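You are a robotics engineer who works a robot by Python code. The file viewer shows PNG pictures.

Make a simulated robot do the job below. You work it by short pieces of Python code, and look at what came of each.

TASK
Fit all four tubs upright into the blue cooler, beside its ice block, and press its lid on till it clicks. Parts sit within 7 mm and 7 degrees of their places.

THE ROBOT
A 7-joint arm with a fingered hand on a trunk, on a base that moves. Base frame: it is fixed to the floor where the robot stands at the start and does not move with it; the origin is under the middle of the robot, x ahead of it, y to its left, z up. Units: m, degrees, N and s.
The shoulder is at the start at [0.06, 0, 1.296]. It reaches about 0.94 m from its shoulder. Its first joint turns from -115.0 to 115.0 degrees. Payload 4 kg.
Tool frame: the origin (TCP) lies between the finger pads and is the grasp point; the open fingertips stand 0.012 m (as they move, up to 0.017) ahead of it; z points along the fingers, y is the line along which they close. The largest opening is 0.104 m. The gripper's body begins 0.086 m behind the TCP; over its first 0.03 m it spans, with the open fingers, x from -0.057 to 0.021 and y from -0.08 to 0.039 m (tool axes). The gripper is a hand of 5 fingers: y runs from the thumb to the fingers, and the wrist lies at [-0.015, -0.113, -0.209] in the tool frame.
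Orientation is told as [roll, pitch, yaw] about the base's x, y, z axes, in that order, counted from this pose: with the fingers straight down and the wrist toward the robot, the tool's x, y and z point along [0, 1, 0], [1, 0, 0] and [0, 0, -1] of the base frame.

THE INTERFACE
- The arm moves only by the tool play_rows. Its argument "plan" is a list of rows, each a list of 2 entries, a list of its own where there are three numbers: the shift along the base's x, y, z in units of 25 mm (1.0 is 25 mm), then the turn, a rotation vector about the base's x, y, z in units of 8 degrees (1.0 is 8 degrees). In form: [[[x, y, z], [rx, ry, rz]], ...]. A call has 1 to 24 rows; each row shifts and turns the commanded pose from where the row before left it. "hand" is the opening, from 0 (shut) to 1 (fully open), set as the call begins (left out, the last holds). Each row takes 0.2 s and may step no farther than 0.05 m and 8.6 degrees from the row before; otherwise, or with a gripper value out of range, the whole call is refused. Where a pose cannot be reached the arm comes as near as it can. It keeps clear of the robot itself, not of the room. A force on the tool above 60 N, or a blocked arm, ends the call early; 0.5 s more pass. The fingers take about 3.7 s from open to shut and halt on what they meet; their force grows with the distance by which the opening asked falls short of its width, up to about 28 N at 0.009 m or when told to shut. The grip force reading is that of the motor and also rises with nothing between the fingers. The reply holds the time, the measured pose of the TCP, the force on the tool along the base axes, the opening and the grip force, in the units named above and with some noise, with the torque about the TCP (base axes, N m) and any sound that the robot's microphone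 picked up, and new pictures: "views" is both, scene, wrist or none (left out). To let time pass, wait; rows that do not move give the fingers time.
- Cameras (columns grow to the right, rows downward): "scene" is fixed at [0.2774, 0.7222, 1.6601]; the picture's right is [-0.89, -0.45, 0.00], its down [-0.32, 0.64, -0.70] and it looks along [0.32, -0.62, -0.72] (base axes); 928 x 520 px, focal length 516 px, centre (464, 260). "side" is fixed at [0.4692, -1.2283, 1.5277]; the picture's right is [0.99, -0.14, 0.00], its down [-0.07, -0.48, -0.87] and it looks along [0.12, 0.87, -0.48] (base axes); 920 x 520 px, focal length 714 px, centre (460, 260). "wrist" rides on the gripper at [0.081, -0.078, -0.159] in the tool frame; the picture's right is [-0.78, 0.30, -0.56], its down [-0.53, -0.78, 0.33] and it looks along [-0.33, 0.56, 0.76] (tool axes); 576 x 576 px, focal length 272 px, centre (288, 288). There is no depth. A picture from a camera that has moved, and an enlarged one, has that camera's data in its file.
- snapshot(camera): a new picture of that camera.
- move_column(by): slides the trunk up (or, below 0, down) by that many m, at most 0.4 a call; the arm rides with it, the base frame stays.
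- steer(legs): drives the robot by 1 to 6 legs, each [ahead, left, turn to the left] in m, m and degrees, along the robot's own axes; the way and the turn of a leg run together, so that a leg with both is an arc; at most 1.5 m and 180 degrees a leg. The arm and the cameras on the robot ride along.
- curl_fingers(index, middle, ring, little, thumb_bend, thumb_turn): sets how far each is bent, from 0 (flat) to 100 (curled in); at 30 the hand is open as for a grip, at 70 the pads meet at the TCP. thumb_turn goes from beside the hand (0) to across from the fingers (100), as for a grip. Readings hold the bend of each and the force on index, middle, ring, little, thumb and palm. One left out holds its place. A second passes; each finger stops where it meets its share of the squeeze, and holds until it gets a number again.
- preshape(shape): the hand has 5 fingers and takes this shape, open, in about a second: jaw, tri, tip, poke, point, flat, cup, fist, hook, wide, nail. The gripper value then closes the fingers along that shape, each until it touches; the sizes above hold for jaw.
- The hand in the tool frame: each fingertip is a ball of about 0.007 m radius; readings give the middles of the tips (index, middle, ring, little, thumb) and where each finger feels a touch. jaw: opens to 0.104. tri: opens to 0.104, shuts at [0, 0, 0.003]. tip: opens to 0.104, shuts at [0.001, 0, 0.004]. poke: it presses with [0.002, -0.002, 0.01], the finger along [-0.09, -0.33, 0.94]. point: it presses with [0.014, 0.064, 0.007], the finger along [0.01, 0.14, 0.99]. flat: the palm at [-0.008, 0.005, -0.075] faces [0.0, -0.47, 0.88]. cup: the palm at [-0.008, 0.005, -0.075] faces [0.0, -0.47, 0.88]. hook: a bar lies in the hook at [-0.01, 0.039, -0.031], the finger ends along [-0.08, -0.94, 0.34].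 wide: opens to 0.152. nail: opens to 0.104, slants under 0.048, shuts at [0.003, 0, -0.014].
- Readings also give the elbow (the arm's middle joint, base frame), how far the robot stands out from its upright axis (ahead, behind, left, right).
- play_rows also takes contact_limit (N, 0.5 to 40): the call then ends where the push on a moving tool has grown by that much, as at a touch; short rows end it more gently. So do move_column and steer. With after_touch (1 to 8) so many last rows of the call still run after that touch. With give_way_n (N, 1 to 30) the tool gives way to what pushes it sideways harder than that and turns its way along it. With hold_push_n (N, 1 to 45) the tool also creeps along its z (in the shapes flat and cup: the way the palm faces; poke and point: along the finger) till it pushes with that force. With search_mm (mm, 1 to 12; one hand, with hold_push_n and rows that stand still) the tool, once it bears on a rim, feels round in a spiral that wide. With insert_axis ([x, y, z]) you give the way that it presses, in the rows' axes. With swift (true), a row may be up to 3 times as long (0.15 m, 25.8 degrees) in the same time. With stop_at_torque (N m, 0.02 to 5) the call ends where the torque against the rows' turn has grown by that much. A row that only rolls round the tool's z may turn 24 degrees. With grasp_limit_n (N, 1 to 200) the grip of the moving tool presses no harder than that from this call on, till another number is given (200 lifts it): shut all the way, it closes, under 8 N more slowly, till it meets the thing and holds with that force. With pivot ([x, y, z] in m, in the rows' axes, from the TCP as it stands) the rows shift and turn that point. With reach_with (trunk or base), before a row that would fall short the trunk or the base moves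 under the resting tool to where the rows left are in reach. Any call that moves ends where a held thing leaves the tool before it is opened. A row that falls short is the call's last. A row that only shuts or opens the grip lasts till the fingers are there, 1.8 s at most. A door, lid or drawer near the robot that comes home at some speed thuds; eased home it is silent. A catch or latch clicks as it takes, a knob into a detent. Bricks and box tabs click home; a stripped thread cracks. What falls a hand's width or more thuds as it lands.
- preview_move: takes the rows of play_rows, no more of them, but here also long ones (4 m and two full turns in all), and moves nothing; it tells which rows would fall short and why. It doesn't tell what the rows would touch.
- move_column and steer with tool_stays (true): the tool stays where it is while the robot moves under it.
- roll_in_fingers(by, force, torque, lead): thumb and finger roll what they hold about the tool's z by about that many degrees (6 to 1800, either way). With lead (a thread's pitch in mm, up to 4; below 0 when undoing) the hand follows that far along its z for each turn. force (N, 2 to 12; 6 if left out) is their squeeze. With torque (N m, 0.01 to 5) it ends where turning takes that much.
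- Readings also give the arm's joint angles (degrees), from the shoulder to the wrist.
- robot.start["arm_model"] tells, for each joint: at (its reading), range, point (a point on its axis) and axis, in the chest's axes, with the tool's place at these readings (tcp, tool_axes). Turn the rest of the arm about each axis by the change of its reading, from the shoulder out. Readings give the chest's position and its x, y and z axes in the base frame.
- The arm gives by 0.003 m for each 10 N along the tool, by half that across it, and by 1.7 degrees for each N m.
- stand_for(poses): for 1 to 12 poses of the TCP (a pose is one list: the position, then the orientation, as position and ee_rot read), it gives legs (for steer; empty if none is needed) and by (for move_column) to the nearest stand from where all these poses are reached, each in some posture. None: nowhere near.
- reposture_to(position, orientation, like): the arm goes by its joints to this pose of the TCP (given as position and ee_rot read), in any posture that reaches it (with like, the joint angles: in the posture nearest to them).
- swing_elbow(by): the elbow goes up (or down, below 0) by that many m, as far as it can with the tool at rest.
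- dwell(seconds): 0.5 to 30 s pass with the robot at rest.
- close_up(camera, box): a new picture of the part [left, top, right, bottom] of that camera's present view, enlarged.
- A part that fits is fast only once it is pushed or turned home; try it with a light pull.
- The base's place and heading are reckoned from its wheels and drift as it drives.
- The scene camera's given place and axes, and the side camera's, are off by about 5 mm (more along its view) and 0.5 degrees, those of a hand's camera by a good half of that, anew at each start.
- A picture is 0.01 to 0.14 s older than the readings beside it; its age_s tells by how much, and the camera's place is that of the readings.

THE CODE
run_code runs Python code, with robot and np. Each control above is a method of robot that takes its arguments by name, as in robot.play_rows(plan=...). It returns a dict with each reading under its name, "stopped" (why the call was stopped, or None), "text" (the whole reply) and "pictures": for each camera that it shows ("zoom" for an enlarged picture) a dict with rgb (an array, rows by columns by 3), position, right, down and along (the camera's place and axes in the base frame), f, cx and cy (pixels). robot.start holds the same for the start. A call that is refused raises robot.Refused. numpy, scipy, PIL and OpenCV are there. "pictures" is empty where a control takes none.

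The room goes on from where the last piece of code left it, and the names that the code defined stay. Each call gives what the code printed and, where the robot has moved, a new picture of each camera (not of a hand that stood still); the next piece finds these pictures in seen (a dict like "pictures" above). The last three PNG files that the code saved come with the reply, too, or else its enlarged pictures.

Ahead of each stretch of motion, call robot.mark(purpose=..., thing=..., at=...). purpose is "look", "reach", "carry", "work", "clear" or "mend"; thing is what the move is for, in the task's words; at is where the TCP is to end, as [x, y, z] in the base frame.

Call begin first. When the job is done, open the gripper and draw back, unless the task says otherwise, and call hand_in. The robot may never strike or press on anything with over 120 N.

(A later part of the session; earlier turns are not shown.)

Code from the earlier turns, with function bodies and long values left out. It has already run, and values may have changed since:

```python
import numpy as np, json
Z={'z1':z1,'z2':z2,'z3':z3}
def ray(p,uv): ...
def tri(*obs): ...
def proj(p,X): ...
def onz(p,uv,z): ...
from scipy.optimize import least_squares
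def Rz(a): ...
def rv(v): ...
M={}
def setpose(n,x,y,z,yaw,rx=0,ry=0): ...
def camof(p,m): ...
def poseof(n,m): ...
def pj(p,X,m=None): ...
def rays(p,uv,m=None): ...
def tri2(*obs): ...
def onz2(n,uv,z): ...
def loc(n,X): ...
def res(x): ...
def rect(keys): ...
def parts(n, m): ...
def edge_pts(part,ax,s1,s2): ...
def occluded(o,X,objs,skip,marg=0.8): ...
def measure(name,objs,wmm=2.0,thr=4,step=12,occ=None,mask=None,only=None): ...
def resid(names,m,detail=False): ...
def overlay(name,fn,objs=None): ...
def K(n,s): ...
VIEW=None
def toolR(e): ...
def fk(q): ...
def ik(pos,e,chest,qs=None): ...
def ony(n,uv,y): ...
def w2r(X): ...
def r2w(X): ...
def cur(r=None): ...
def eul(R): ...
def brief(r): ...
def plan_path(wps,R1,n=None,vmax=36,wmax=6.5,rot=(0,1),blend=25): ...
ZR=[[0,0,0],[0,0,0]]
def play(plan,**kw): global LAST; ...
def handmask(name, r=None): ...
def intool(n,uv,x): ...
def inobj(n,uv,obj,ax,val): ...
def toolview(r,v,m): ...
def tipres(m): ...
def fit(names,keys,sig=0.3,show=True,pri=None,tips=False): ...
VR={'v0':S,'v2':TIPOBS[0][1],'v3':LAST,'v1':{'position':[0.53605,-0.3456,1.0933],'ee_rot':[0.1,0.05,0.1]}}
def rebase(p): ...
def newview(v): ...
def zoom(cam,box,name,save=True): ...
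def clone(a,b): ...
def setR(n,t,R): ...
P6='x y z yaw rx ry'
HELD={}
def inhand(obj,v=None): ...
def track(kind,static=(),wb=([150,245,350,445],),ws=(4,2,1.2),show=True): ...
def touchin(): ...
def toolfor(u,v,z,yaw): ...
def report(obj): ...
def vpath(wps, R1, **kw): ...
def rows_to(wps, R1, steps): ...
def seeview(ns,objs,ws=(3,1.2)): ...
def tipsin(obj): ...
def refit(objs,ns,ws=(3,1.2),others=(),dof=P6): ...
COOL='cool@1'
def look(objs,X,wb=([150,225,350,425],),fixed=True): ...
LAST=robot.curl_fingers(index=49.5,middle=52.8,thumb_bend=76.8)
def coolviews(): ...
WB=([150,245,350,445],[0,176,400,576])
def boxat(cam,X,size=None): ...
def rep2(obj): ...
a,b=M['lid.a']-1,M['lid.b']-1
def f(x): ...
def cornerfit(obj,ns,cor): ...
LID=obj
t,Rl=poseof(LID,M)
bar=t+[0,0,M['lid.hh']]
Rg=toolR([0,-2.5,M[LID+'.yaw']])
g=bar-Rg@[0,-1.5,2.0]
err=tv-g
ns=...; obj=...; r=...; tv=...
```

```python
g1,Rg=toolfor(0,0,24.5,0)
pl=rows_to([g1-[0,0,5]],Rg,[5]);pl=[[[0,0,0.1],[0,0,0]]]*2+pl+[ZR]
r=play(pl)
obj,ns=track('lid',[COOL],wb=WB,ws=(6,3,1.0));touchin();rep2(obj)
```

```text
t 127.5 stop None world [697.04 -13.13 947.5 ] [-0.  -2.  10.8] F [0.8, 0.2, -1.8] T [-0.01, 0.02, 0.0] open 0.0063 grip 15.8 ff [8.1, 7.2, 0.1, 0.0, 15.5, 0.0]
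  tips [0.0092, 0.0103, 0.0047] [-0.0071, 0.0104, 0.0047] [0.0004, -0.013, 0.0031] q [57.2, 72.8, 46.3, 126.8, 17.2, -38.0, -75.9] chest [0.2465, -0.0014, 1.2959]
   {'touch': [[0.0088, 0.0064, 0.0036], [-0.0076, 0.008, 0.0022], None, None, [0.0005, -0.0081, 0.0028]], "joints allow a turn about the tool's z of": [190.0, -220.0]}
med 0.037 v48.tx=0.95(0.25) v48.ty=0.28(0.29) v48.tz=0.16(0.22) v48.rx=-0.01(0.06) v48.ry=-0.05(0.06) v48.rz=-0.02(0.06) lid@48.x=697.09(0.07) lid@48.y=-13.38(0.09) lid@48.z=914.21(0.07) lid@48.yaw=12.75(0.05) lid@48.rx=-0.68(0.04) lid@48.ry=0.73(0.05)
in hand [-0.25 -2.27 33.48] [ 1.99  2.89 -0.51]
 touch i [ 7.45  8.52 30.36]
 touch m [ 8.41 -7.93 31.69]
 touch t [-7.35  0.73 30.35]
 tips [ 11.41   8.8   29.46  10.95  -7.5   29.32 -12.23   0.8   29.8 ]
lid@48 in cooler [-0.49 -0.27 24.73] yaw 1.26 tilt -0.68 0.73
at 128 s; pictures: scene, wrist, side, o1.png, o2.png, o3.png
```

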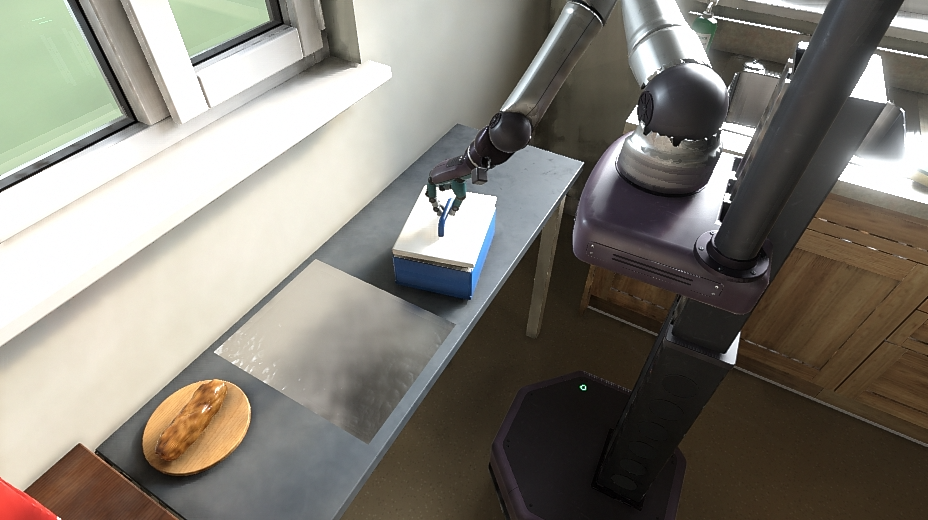

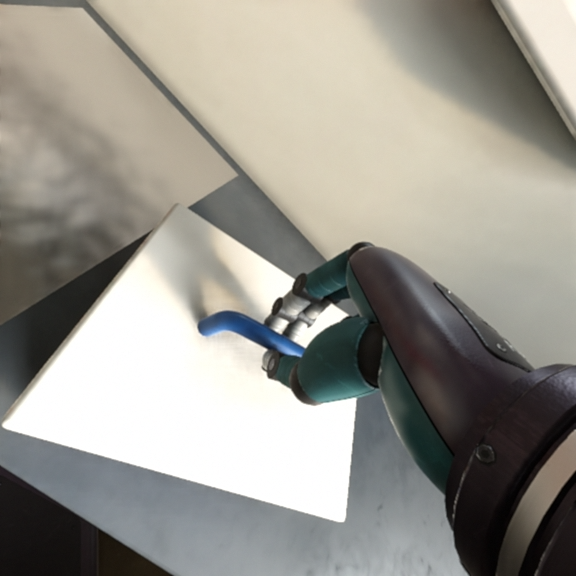

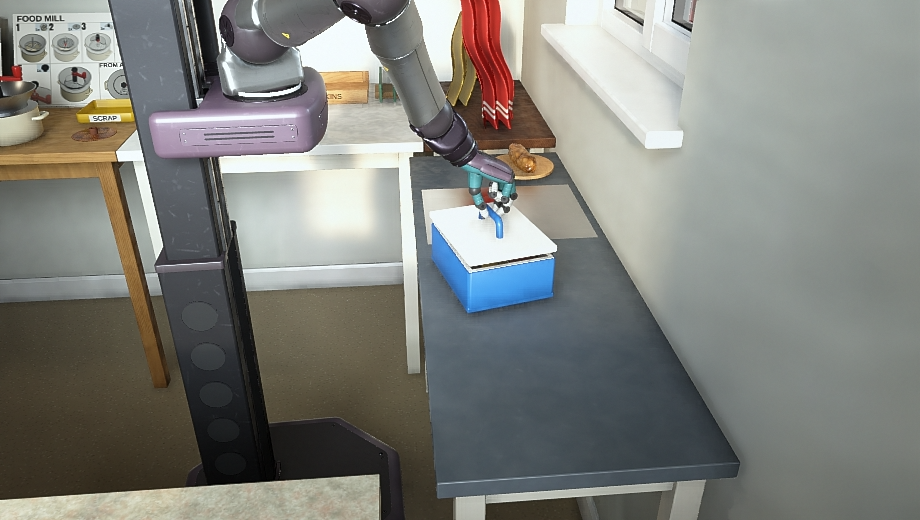

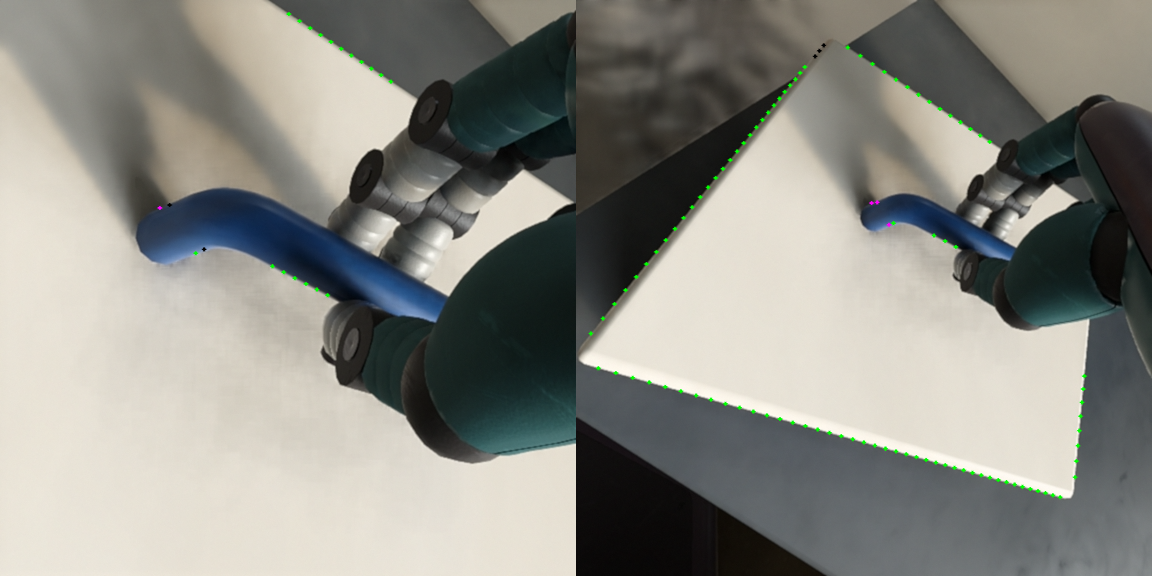

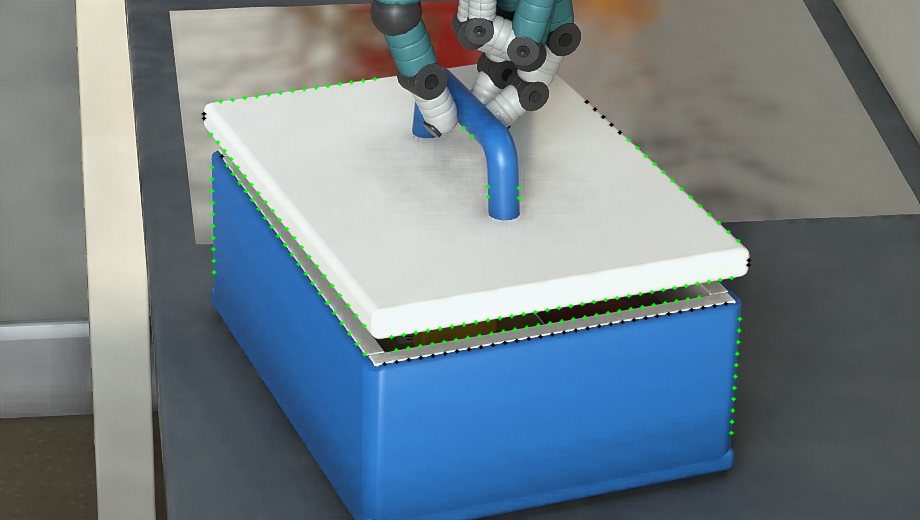

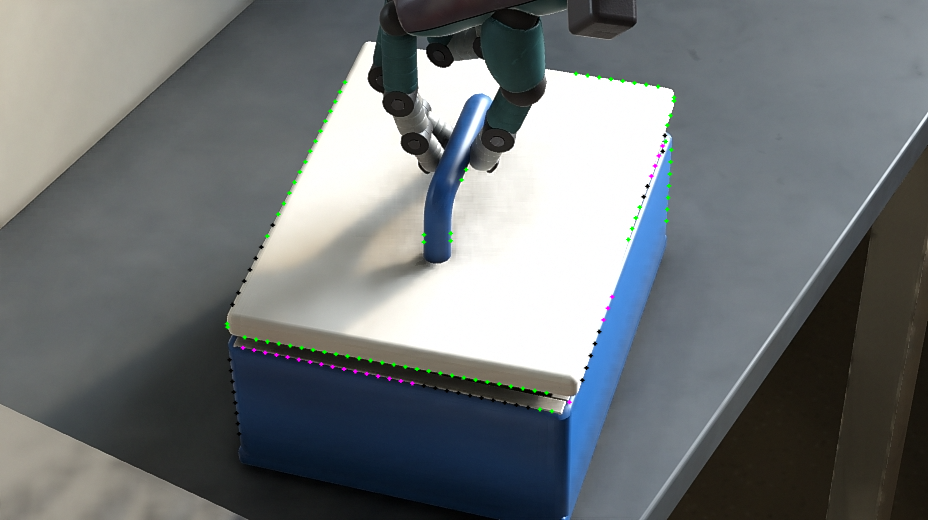

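```python
g1,Rg=toolfor(0,0,22.5,0);g2,_=toolfor(0,0,12.5,0)
r=play(rows_to([g1,g2],Rg,[3,6])+[ZR,ZR],contact_limit=3.5)
obj,ns=track('lid',[COOL],wb=WB,ws=(3,1.0));touchin();rep2(obj)
```

```text
t 130.5 stop stopped in row 11: the force on the tool changed by as much as was asked; the commanded pose now lies on the row's line, as far along as the tool got world [697.44 -11.43 937.5 ] [ 0.4 -3.   9.7] F [2.1, -0.2, 0.0] T [0.0, 0.02, 0.02] open 0.0072 grip 16.3 ff [8.7, 7.9, 0.0, 0.0, 15.6, 0.0]
  tips [0.0096, 0.0092, 0.0036] [-0.0092, 0.0105, 0.0031] [-0.0006, -0.0121, 0.0026] q [57.9, 75.8, 45.7, 126.4, 14.1, -39.9, -74.8] chest [0.2466, -0.0014, 1.2959]
   {'mean force': [0.75, 0.08, 1.47], 'touch': [[0.0092, 0.0056, 0.004], [-0.0097, 0.0071, 0.0035], None, None, [0.0002, -0.0079, 0.0022]], "joints allow a turn about the tool's z of": [170.0, -220.0], 'stopped in row 11': "the force on the tool changed by as much as was asked; the commanded pose now lies on the row's line, as far along as the tool got"}
med 0.034 v49.tx=0.41(0.26) v49.ty=-0.91(0.30) v49.tz=-0.21(0.23) v49.rx=-0.02(0.06) v49.ry=-0.02(0.07) v49.rz=0.00(0.06) lid@49.x=697.37(0.08) lid@49.y=-12.94(0.11) lid@49.z=904.17(0.10) lid@49.yaw=11.32(0.05) lid@49.rx=0.02(0.05) lid@49.ry=0.12(0.06)
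in hand [-0.65 -2.36 33.09] [ 1.62  3.13 -0.34]
 touch i [ 6.63  9.5  29.54]
 touch m [ 7.57 -9.44 30.01]
 touch t [-7.2   0.87 30.55]
 tips [ 10.21   9.79  30.14  10.96  -9.04  30.6  -11.39   0.19  29.92]
lid@49 in cooler [-0.13  0.11 14.69] yaw -0.17 tilt 0.02 0.12
at 130 s; pictures: scene, wrist, side, o1.png, o2.png, o3.png
```

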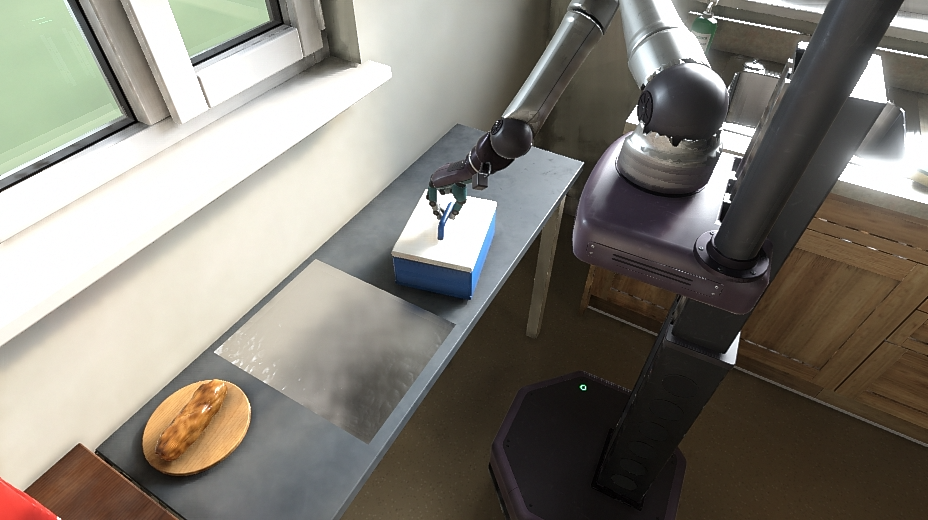

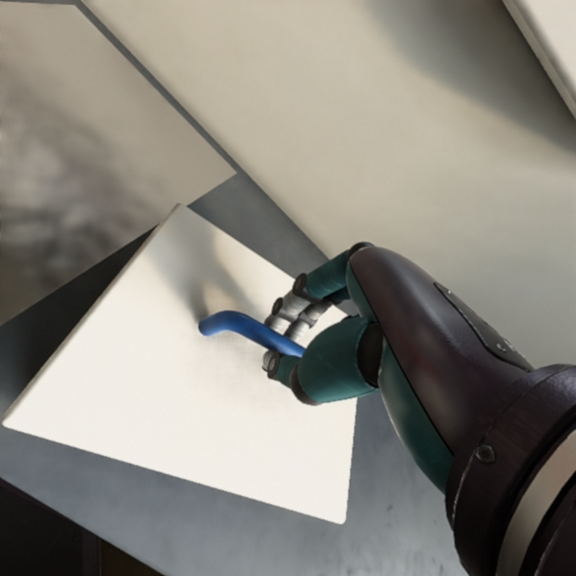

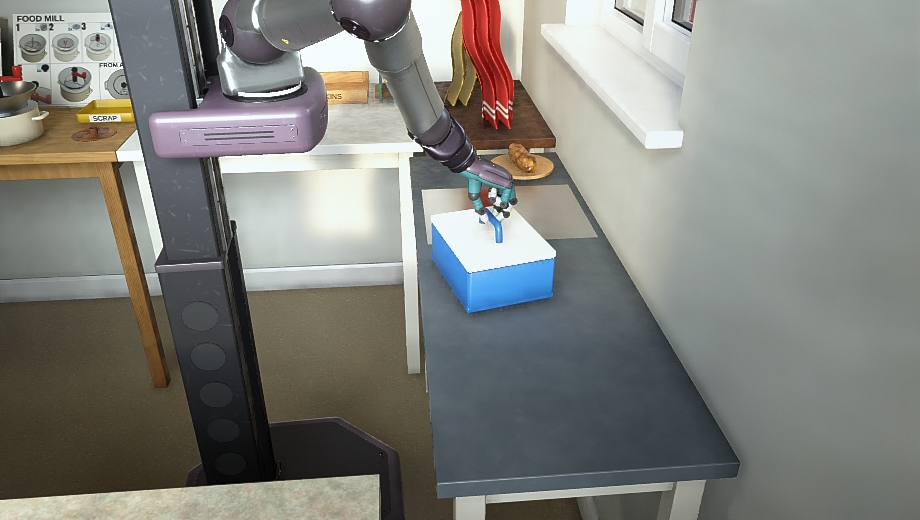

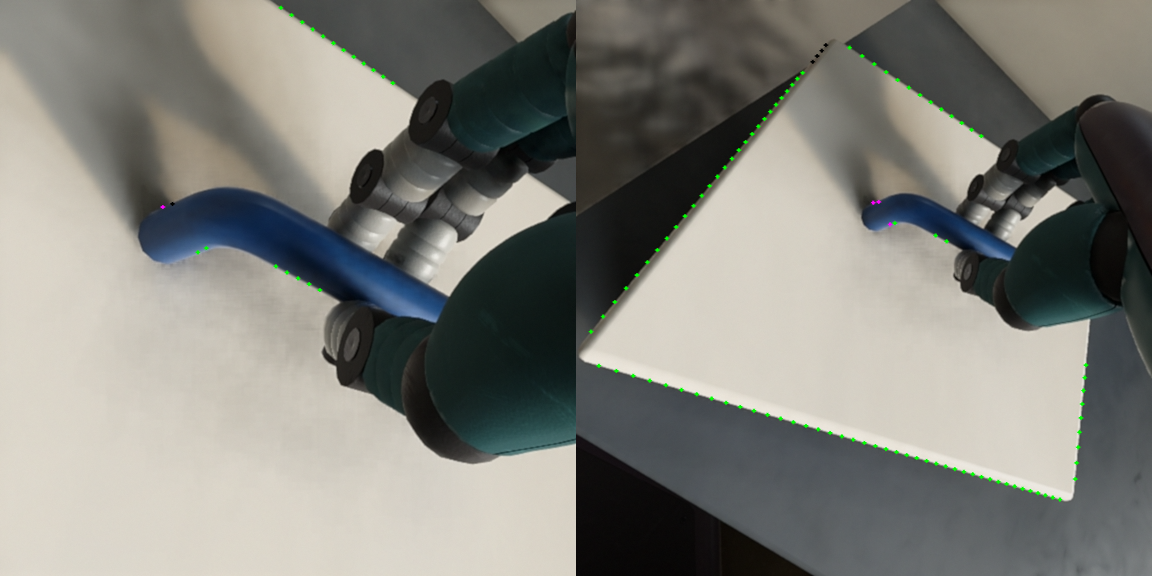

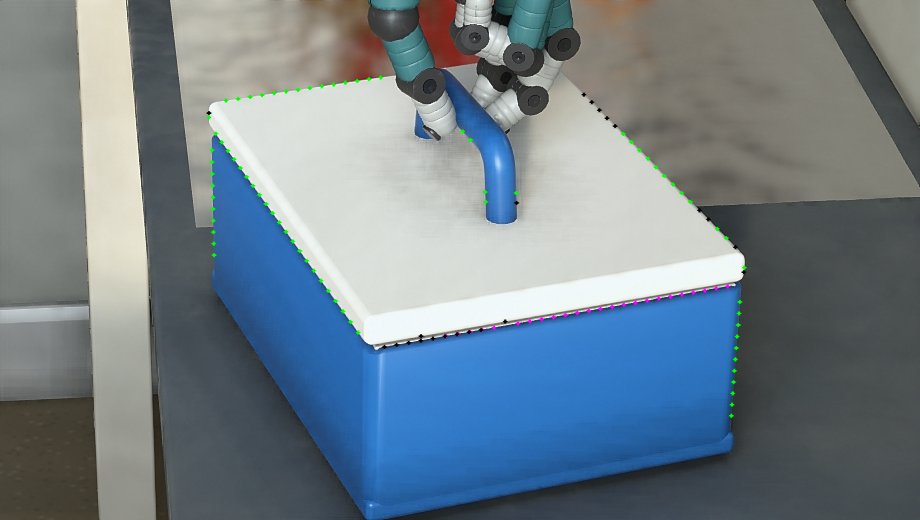

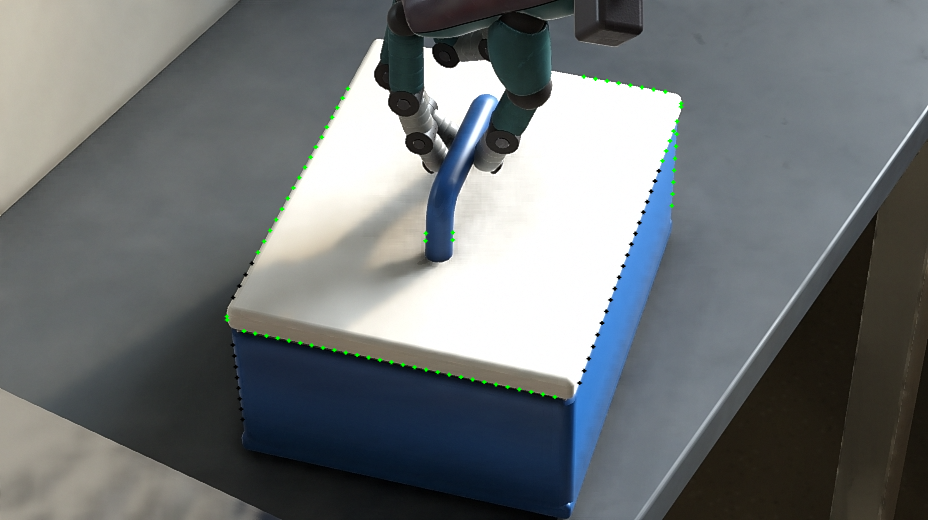

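```python
tv,Rv=toolview(VR['v2'],'v2',M)
for uv,x in [((458,262),-33),((481,261),-44)]:
    o,d=rays(Z['g4'],uv);o=(o-tv)@Rv;d=(d@Rv)[0];print('DIP',o+d*(x-o[0])/d[0])
LID=obj;t,Rl=poseof(LID,M)
Rg=toolR([0,-0.5,M[LID+'.yaw']]);g=t+[0,0,11.0]
robot.mark(purpose='work',thing="cooler's lid",at=(w2r(g-[0,0,3])/1000).round(4).tolist())
r=play([ZR]*4+rows_to([g+[0,0,4]],Rg,[5]),hand=0.45)
if r['stopped'] is None:
    r=play([[[0,0,-1.3/25],[0,0,0]]]*6+[ZR]*2,contact_limit=7)
HELD['t']=(t-cur()[0])@cur()[1];HELD['R']=cur()[1].T@Rl
obj,ns=track('lid',[COOL],wb=WB,ws=(3,1.0));touchin();rep2(obj)
```

```text
DIP [-33.    -6.42 -39.73]
DIP [-44.    -5.68 -47.36]
t 133.7 stop None world [696.84 -11.83 919.4 ] [ 0.  -0.9 11.3] F [0.4, -0.2, -1.0] T [0.0, 0.01, 0.03] open 0.0469 grip 0.1 ff [0.0, 0.0, 0.0, 0.0, 0.0, 0.0]
  tips [0.0092, 0.0303, 0.0038] [-0.0091, 0.0307, 0.0042] [0.0004, -0.0325, 0.0039] q [55.5, 76.6, 43.6, 123.9, 14.8, -38.1, -75.7] chest [0.2465, -0.0013, 1.2959]
   {"joints allow a turn about the tool's z of": [170.0, -220.0]}
t 135.3 stop stopped in row 5: the force on the tool changed by as much as was asked; the commanded pose now lies on the row's line, as far along as the tool got world [697.94 -13.23 916.7 ] [ 0.1 -0.7 11.3] F [1.3, 0.4, 1.1] T [-0.01, 0.02, 0.01] open 0.0469 grip 0.1 ff [0.1, 0.1, 0.1, 0.1, 0.2, 0.1]
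  tips [0.0092, 0.0303, 0.0038] [-0.0091, 0.0307, 0.0042] [-0.0004, -0.0311, 0.0034] q [55.2, 76.7, 43.2, 123.4, 15.0, -37.6, -75.6] chest [0.2464, -0.0013, 1.2958]
   {"joints allow a turn about the tool's z of": [160.0, -220.0], 'stopped in row 5': "the force on the tool changed by as much as was asked; the commanded pose now lies on the row's line, as far along as the tool got"}
med 0.06 v50.tx=0.12(0.23) v50.ty=0.49(0.27) v50.tz=-0.46(0.21) v50.rx=0.07(0.07) v50.ry=0.01(0.07) v50.rz=0.03(0.06) lid@50.x=697.72(0.07) lid@50.y=-12.94(0.13) lid@50.z=903.54(0.09) lid@50.yaw=11.46(0.06) lid@50.rx=0.42(0.06) lid@50.ry=0.08(0.06)
in hand [-0.41 -0.58 12.6 ] [0.12 0.7  0.25]
 tips [ 30.79   9.58   9.13  31.16  -8.72   8.81 -30.63   0.11   8.82]
lid@50 in cooler [ 0.21  0.04 14.06] yaw -0.03 tilt 0.42 0.08
at 135 s; pictures: scene, wrist, side, o1.png, o2.png, o3.png
```

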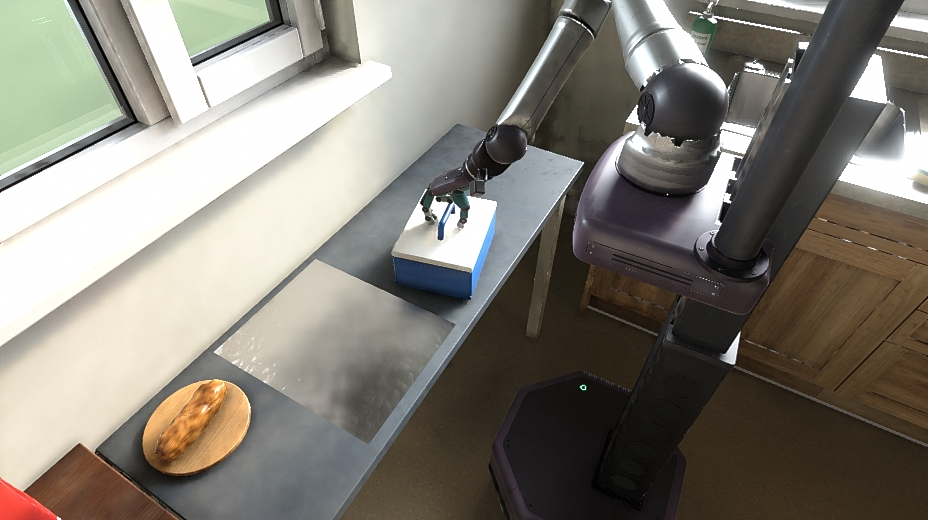

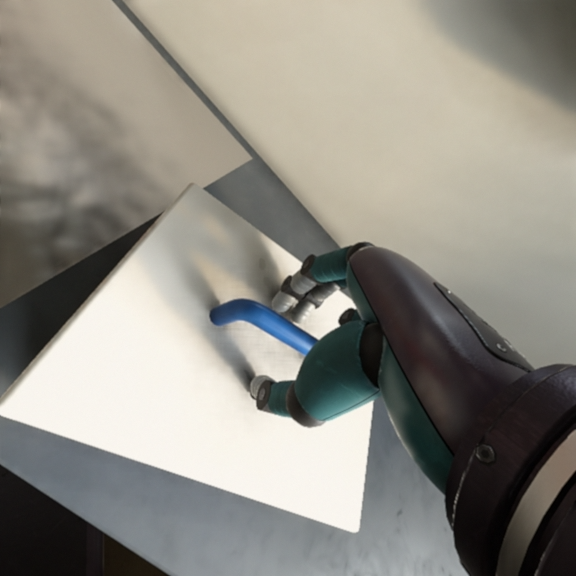

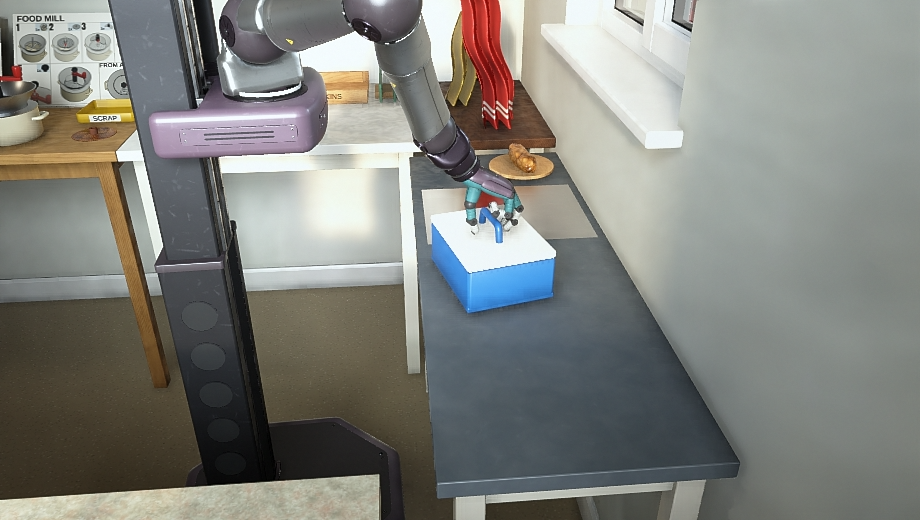

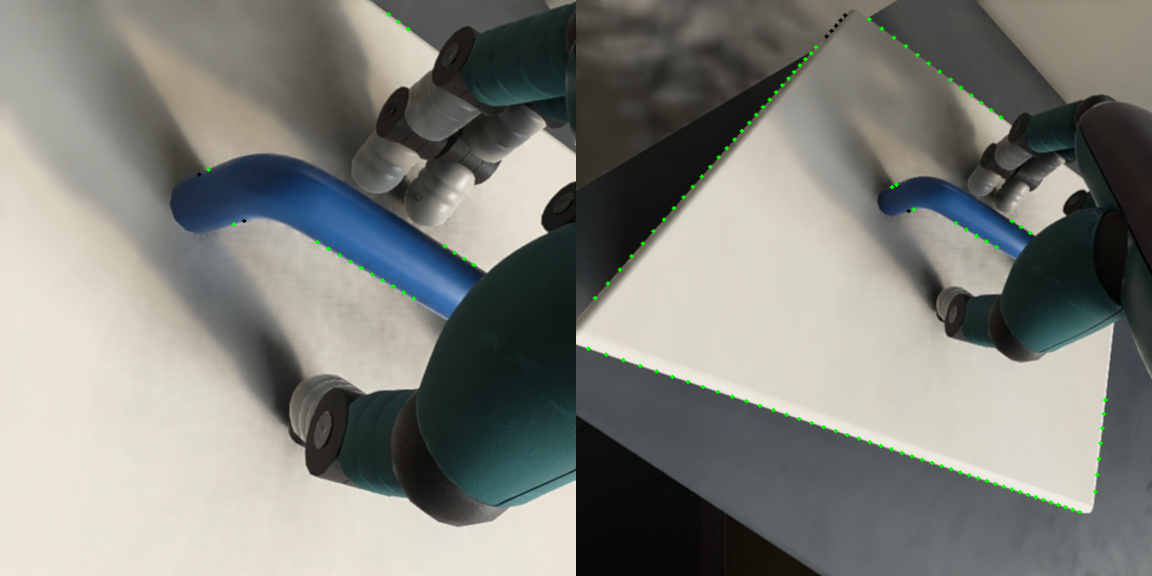

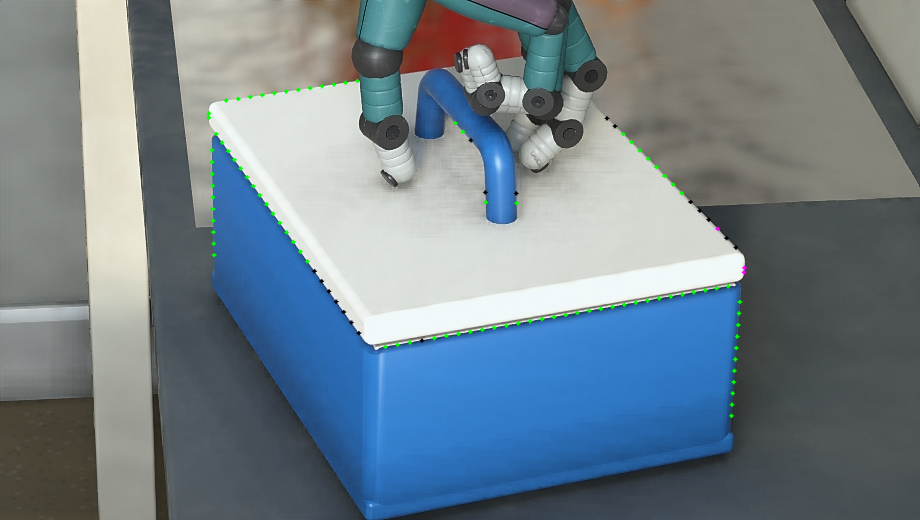

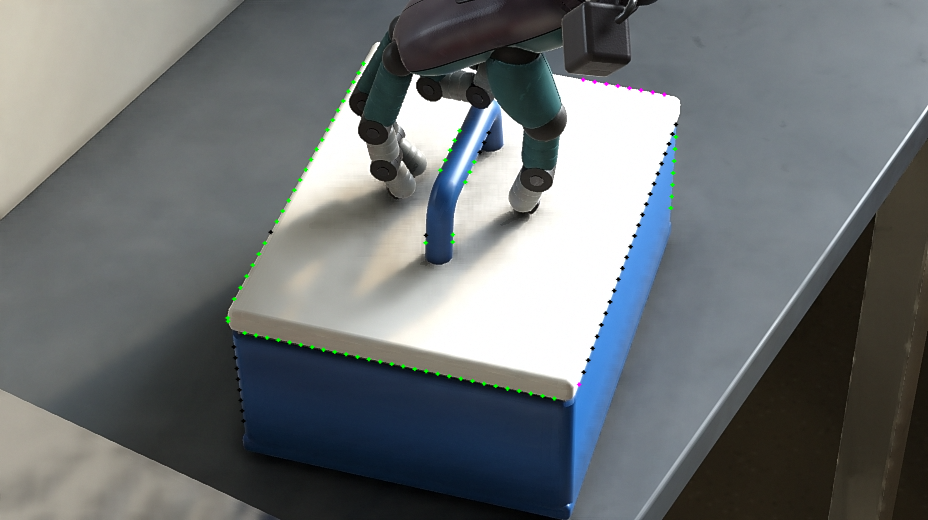

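```python
ax=Rz(11.5)[:,1]
r=play([[[0,0,-1.0/25],(ax*0.5/8).tolist()]]*2+[[[0,0,-1.2/25],[0,0,0]]]*8+[ZR]*3,contact_limit=34)
print(r['text'])
HELD['t']=(t-[0,0,2]-cur()[0])@cur()[1];HELD['R']=cur()[1].T@Rl
obj,ns=track('lid',[COOL],wb=WB,ws=(3,1.0));touchin();rep2(obj)
```

```text
t 138.1 stop None world [697.24 -13.13 914.9 ] [-0.1  0.1 11.5] F [-2.3, 0.5, 24.2] T [0.19, -0.16, 0.01] open 0.0467 grip 0.2 ff [12.3, 4.3, 0.1, 0.0, 7.9, 0.0]
  tips [0.0092, 0.0303, 0.0038] [-0.0091, 0.0307, 0.0042] [-0.0004, -0.0318, 0.0028] q [53.9, 76.3, 42.6, 122.6, 16.1, -37.1, -75.5] chest [0.244, -0.0018, 1.2959]
   {'mean force': [-1.79, -0.49, 24.16], 'touch': [[0.0121, 0.0304, 0.0127], [-0.0117, 0.0288, 0.0118], None, None, [0.0033, -0.0352, 0.0129]], "joints allow a turn about the tool's z of": [160.0, -220.0], 'heard': 'snap'}
time_s: 138.1
position: [0.6959, -0.0161, 0.9149]
ee_rot: [-0.1, 0.1, 11.3]
force: [-2.3, 0.5, 24.2]
mean force: [-1.79, -0.49, 24.16]
ft_torque: [0.19, -0.16, 0.01]
opening: 0.0467
grip_force: 0.2
shape: tri
bend: [53.0, 53.0, 95.0, 96.0, 51.0, 100.0]
finger forces: [12.3, 4.3, 0.1, 0.0, 7.9, 0.0]
fingertips: [[0.0092, 0.0303, 0.0038], [-0.0091, 0.0307, 0.0042], [-0.0242, -0.0064, -0.0549], [-0.0356, -0.008, -0.062], [-0.0004, -0.0318, 0.0028]]
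touch: [[0.0121, 0.0304, 0.0127], [-0.0117, 0.0288, 0.0118], -, -, [0.0033, -0.0352, 0.0129]]
joint angles: [53.9, 76.3, 42.6, 122.6, 16.1, -37.1, -75.5]
elbow: [0.5052, -0.2778, 1.3798]
joints allow a turn about the tool's z of: [160.0, -220.0]
trunk travel left (down, up): [-0.877, 0.113]
robot x, y, heading: [0.2453, -0.0002, 0.1]
stands out: [0.519, 0.276, 0.276, 0.36]
chest position: [0.244, -0.0018, 1.2959]
chest axes: [[1.0, -0.0004, 0.0004], [0.0004, 1.0, 0.0003], [-0.0004, -0.0003, 1.0]]
heard: snap
med 0.04 v51.tx=0.98(0.22) v51.ty=0.50(0.26) v51.tz=-0.02(0.20) v51.rx=-0.01(0.06) v51.ry=-0.02(0.06) v51.rz=-0.02(0.06) lid@51.x=697.79(0.06) lid@51.y=-12.93(0.10) lid@51.z=903.05(0.07) lid@51.yaw=11.39(0.06) lid@51.rx=0.07(0.04) lid@51.ry=0.06(0.05)
in hand [-0.11 -0.48 11.88] [-0.1  -0.04  0.2 ]
 touch i [30.86 12.26 -0.89]
 touch m [ 29.3  -11.54   0.1 ]
 touch t [-34.72   3.35  -1.01]
 tips [ 30.77   9.39   8.02  31.2   -8.91   7.69 -31.31  -0.31   9.1 ]
lid@51 in cooler [ 0.28  0.04 13.57] yaw -0.1 tilt 0.07 0.06
at 138 s; pictures: scene, wrist, side, o1.png, o2.png, o3.png
```

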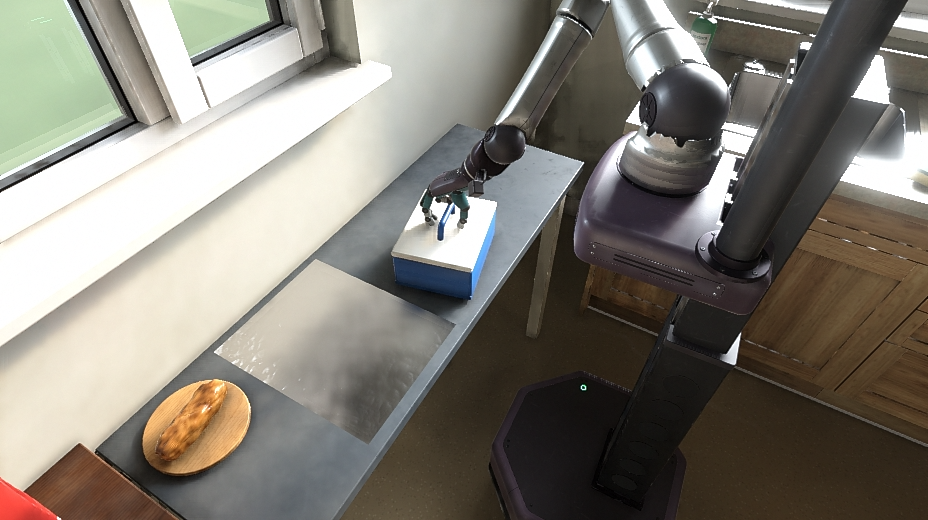

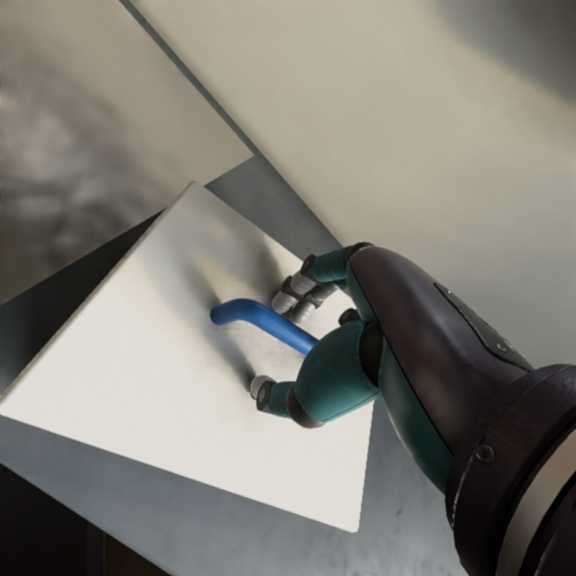

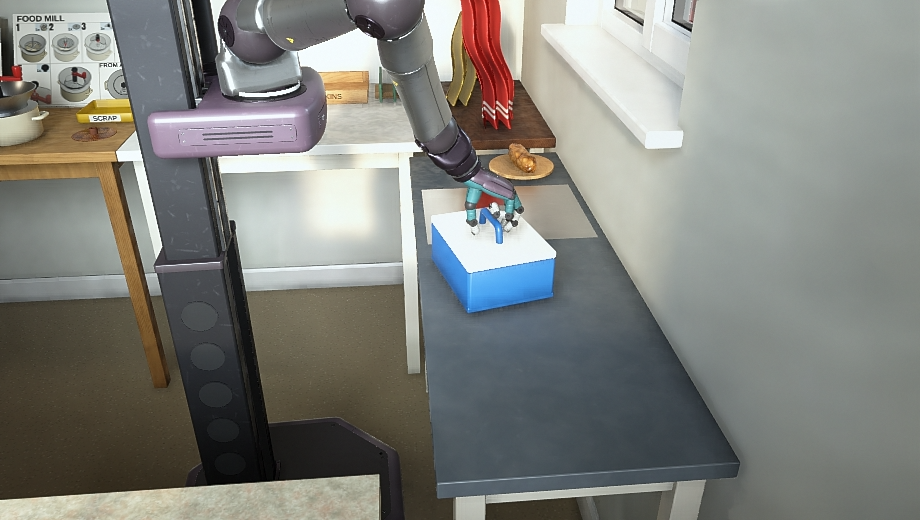

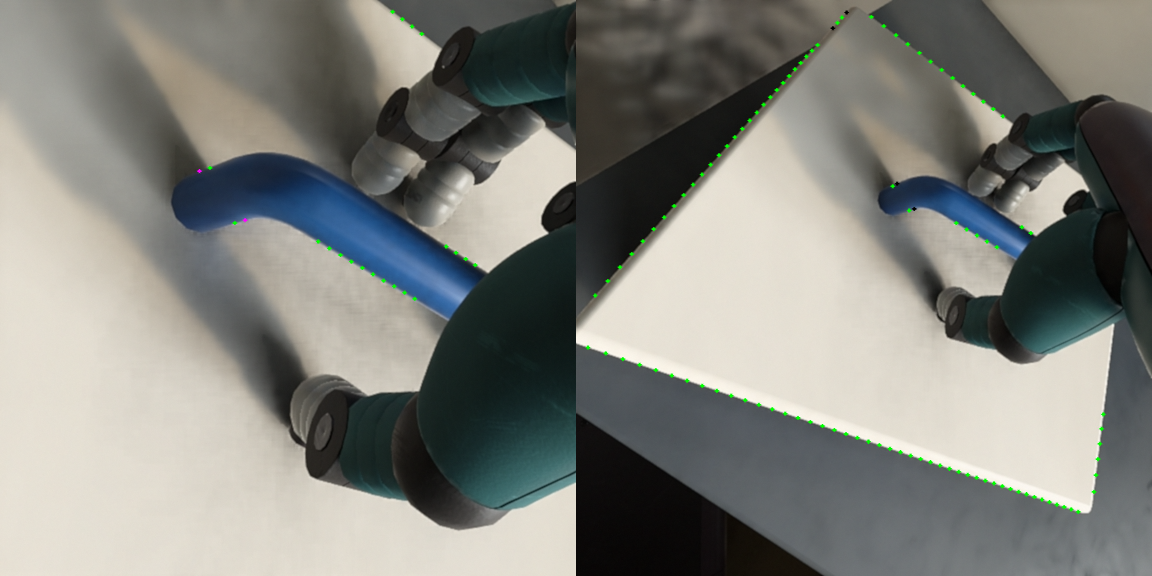

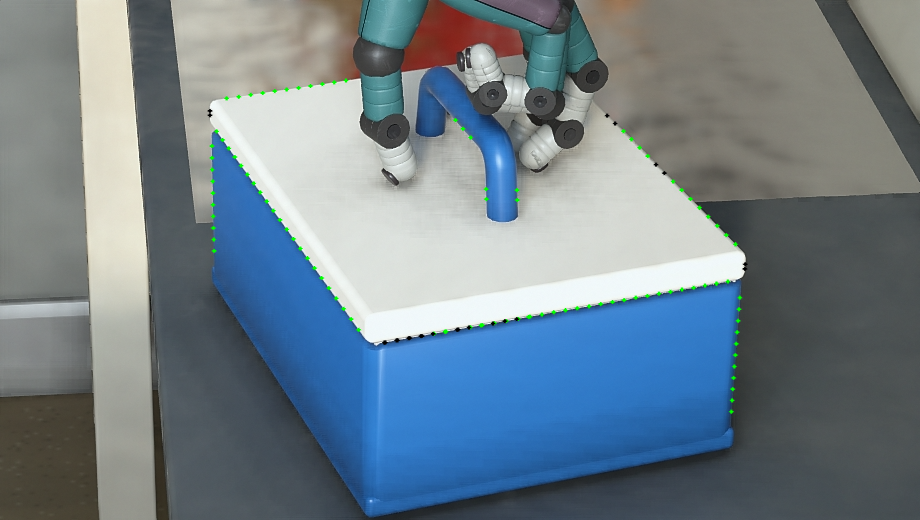

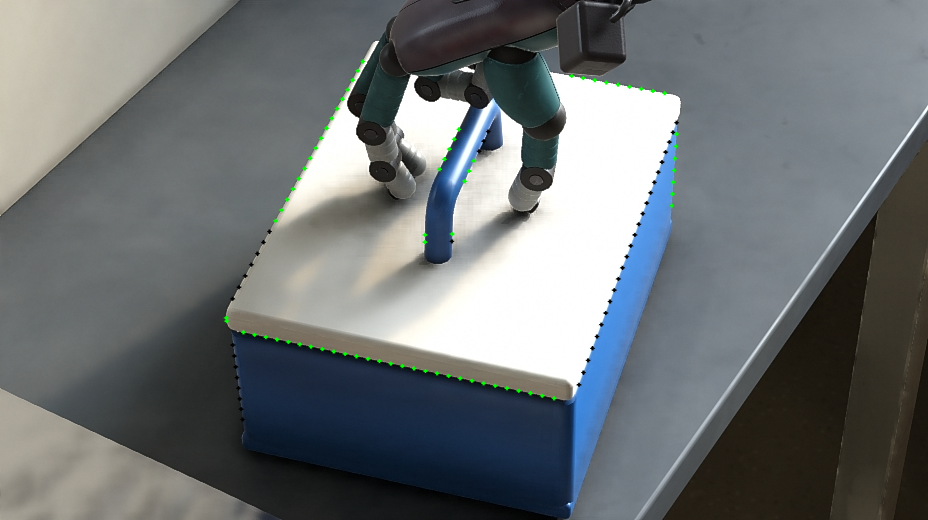

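```python
LID=obj;t,Rl=poseof(LID,M);bar=t+[0,0,M['lid.hh']]
Rg=toolR([0,-2,M[LID+'.yaw']]);g=bar-Rg@[0,-1.0,1.7]
robot.mark(purpose='work',thing="cooler's lid",at=(w2r(g)/1000).round(4).tolist())
tv,Rv=toolview(LAST,VIEW,M);d=g-tv
r=play([[[0,0,5/25],[0,0,0]]]*2+[[(d/4/25).tolist(),(-ax*2.2/4/8).tolist()]]*4)
look([LID],bar,wb=WB,fixed=False)
tv,Rv=toolview(LAST,VIEW,M);err=tv-g;print(err)
```

```text
t 139.8 stop None world [697.15 -14.03 937.6 ] [ 0.  -1.9 11.5] F [0.4, 0.3, 0.1] T [0.0, -0.01, -0.02] open 0.0469 grip 0.0 ff [0.1, 0.1, 0.0, 0.0, 0.0, 0.1]
  tips [0.0084, 0.0314, 0.0046] [-0.0084, 0.0308, 0.0043] [0.0002, -0.0314, 0.0028] q [56.6, 73.8, 45.2, 125.9, 15.9, -37.6, -75.7] chest [0.2461, -0.0027, 1.2958]
   {"joints allow a turn about the tool's z of": [180.0, -220.0]}
med 0.035 v52.tx=0.45(0.22) v52.ty=1.29(0.29) v52.tz=0.28(0.22) v52.rx=-0.03(0.06) v52.ry=0.05(0.06) v52.rz=-0.00(0.06)
tips in lid@51 [ 31.18   8.67  31.2   30.61  -8.13  31.51 -31.63   0.34  30.95]
[-1.26 -0.09  1.34]
at 140 s; pictures: scene, wrist, side, o1.png
```

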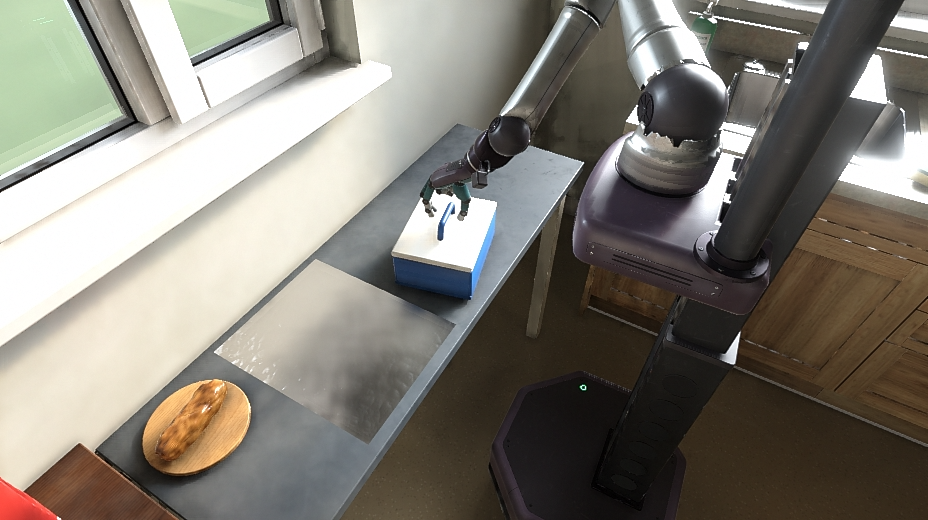

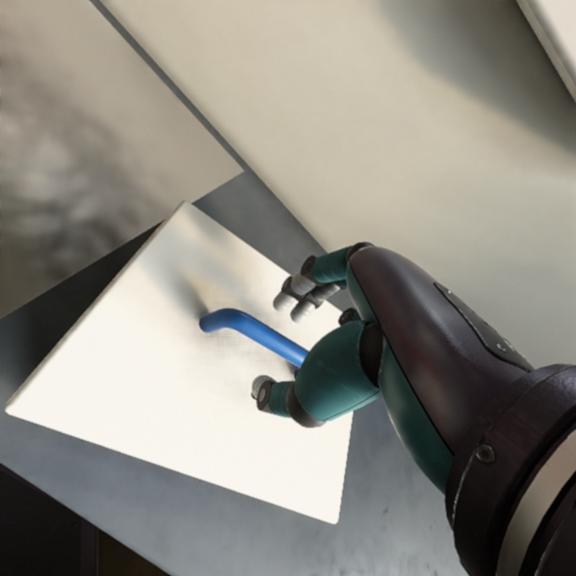

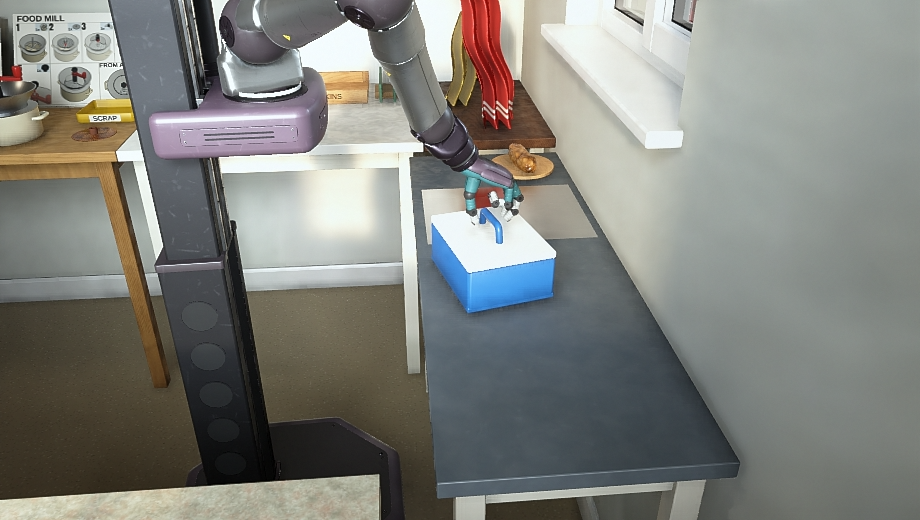

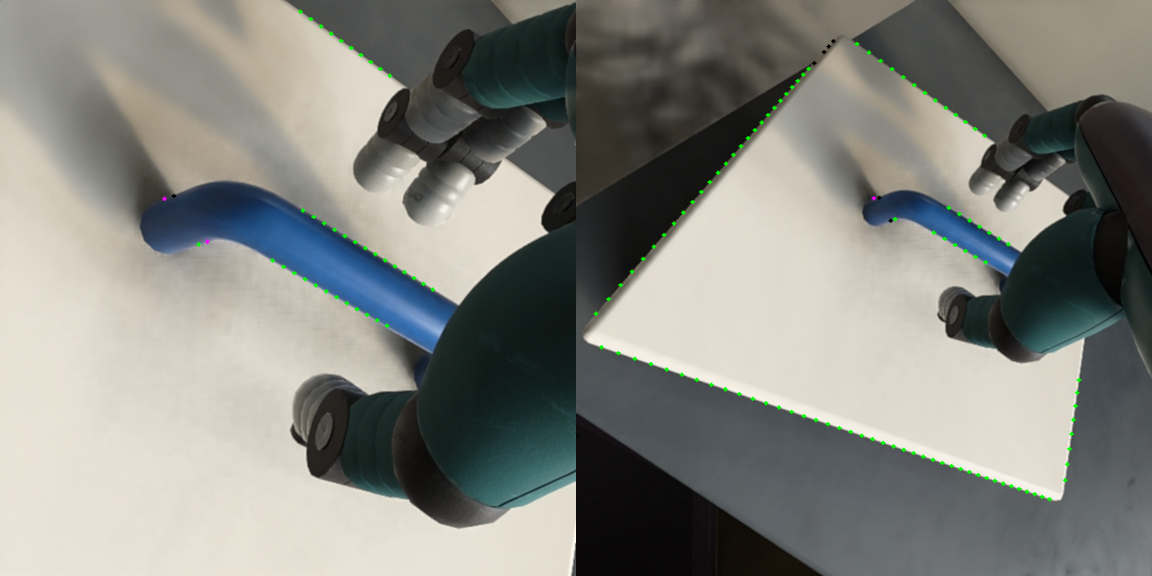

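```python
r=play([[(-err/25).tolist(),[0,0,0]]]+[ZR]*8,hand=0,grasp_limit_n=13)
tv,Rv=toolview(LAST,VIEW,M);HELD['t']=(t-tv)@Rv;HELD['R']=Rv.T@Rl;touchin()
if r['stopped'] is None and r['opening']>0.004:
    r=play([[[0,0,0.7/25],[0,0,0]]]*4+[ZR]*3,contact_limit=6)
obj,ns=track('lid',[COOL],wb=WB,ws=(3,1.0));touchin();rep2(obj)
```

```text
t 142.2 stop None world [699.35 -13.62 936.6 ] [ 0.1 -2.  11.4] F [3.1, -0.6, -0.3] T [0.04, -0.02, -0.05] open 0.0071 grip 13.5 ff [9.1, 5.3, 0.0, 0.0, 12.0, 0.1]
  tips [0.0094, 0.0097, 0.0045] [-0.0089, 0.0095, 0.0038] [-0.0001, -0.0142, 0.0038] q [56.6, 74.3, 45.1, 125.4, 15.7, -37.5, -75.7] chest [0.2469, -0.0011, 1.2953]
   {'mean force': [1.21, 0.18, 0.01], 'touch': [[0.0101, 0.005, 0.0041], [-0.0086, 0.0053, 0.0029], None, None, [0.0004, -0.0083, 0.0027]], "joints allow a turn about the tool's z of": [180.0, -220.0]}
 touch i [ 7.04 10.28 29.86]
 touch m [ 7.3  -8.42 31.07]
 touch t [-6.3   0.57 30.8 ]
 tips [ 11.75   9.58  29.62  11.53  -8.72  30.31 -12.16   0.07  29.49]
t 143.7 stop None world [699.74 -13.12 936.  ] [ 0.1 -1.9 11.4] F [2.2, 0.0, -5.8] T [-0.01, -0.03, -0.06] open 0.0066 grip 12.8 ff [8.9, 4.8, 0.0, 0.0, 11.6, 0.0]
  tips [0.0094, 0.0097, 0.0045] [-0.0089, 0.0095, 0.0038] [-0.0001, -0.0142, 0.0038] q [56.6, 74.1, 45.1, 125.5, 15.8, -37.5, -75.6] chest [0.2472, -0.0013, 1.2953]
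   {'mean force': [2.16, -0.5, -5.15], 'touch': [[0.0111, 0.0048, 0.0042], [-0.0096, 0.0043, 0.0023], None, None, [-0.0001, -0.0087, 0.0032]], "joints allow a turn about the tool's z of": [180.0, -220.0]}
med 0.038 v53.tx=0.10(0.25) v53.ty=0.17(0.29) v53.tz=0.48(0.22) v53.rx=-0.03(0.06) v53.ry=-0.00(0.06) v53.rz=-0.00(0.06) lid@53.x=697.77(0.07) lid@53.y=-12.92(0.10) lid@53.z=903.05(0.07) lid@53.yaw=11.37(0.06) lid@53.rx=0.08(0.04) lid@53.ry=0.05(0.06)
in hand [ 0.48 -3.11 33.38] [-0.04  1.93  0.01]
 touch i [ 6.92 10.64 29.43]
 touch m [  6.37 -10.06  31.31]
 touch t [-6.6  -0.57 29.97]
 tips [ 11.83   8.94  29.29  11.62  -9.36  29.99 -12.08  -0.58  29.19]
lid@53 in cooler [ 0.26  0.05 13.57] yaw -0.12 tilt 0.08 0.05
at 144 s; pictures: scene, wrist, side, o1.png, o2.png, o3.png
```

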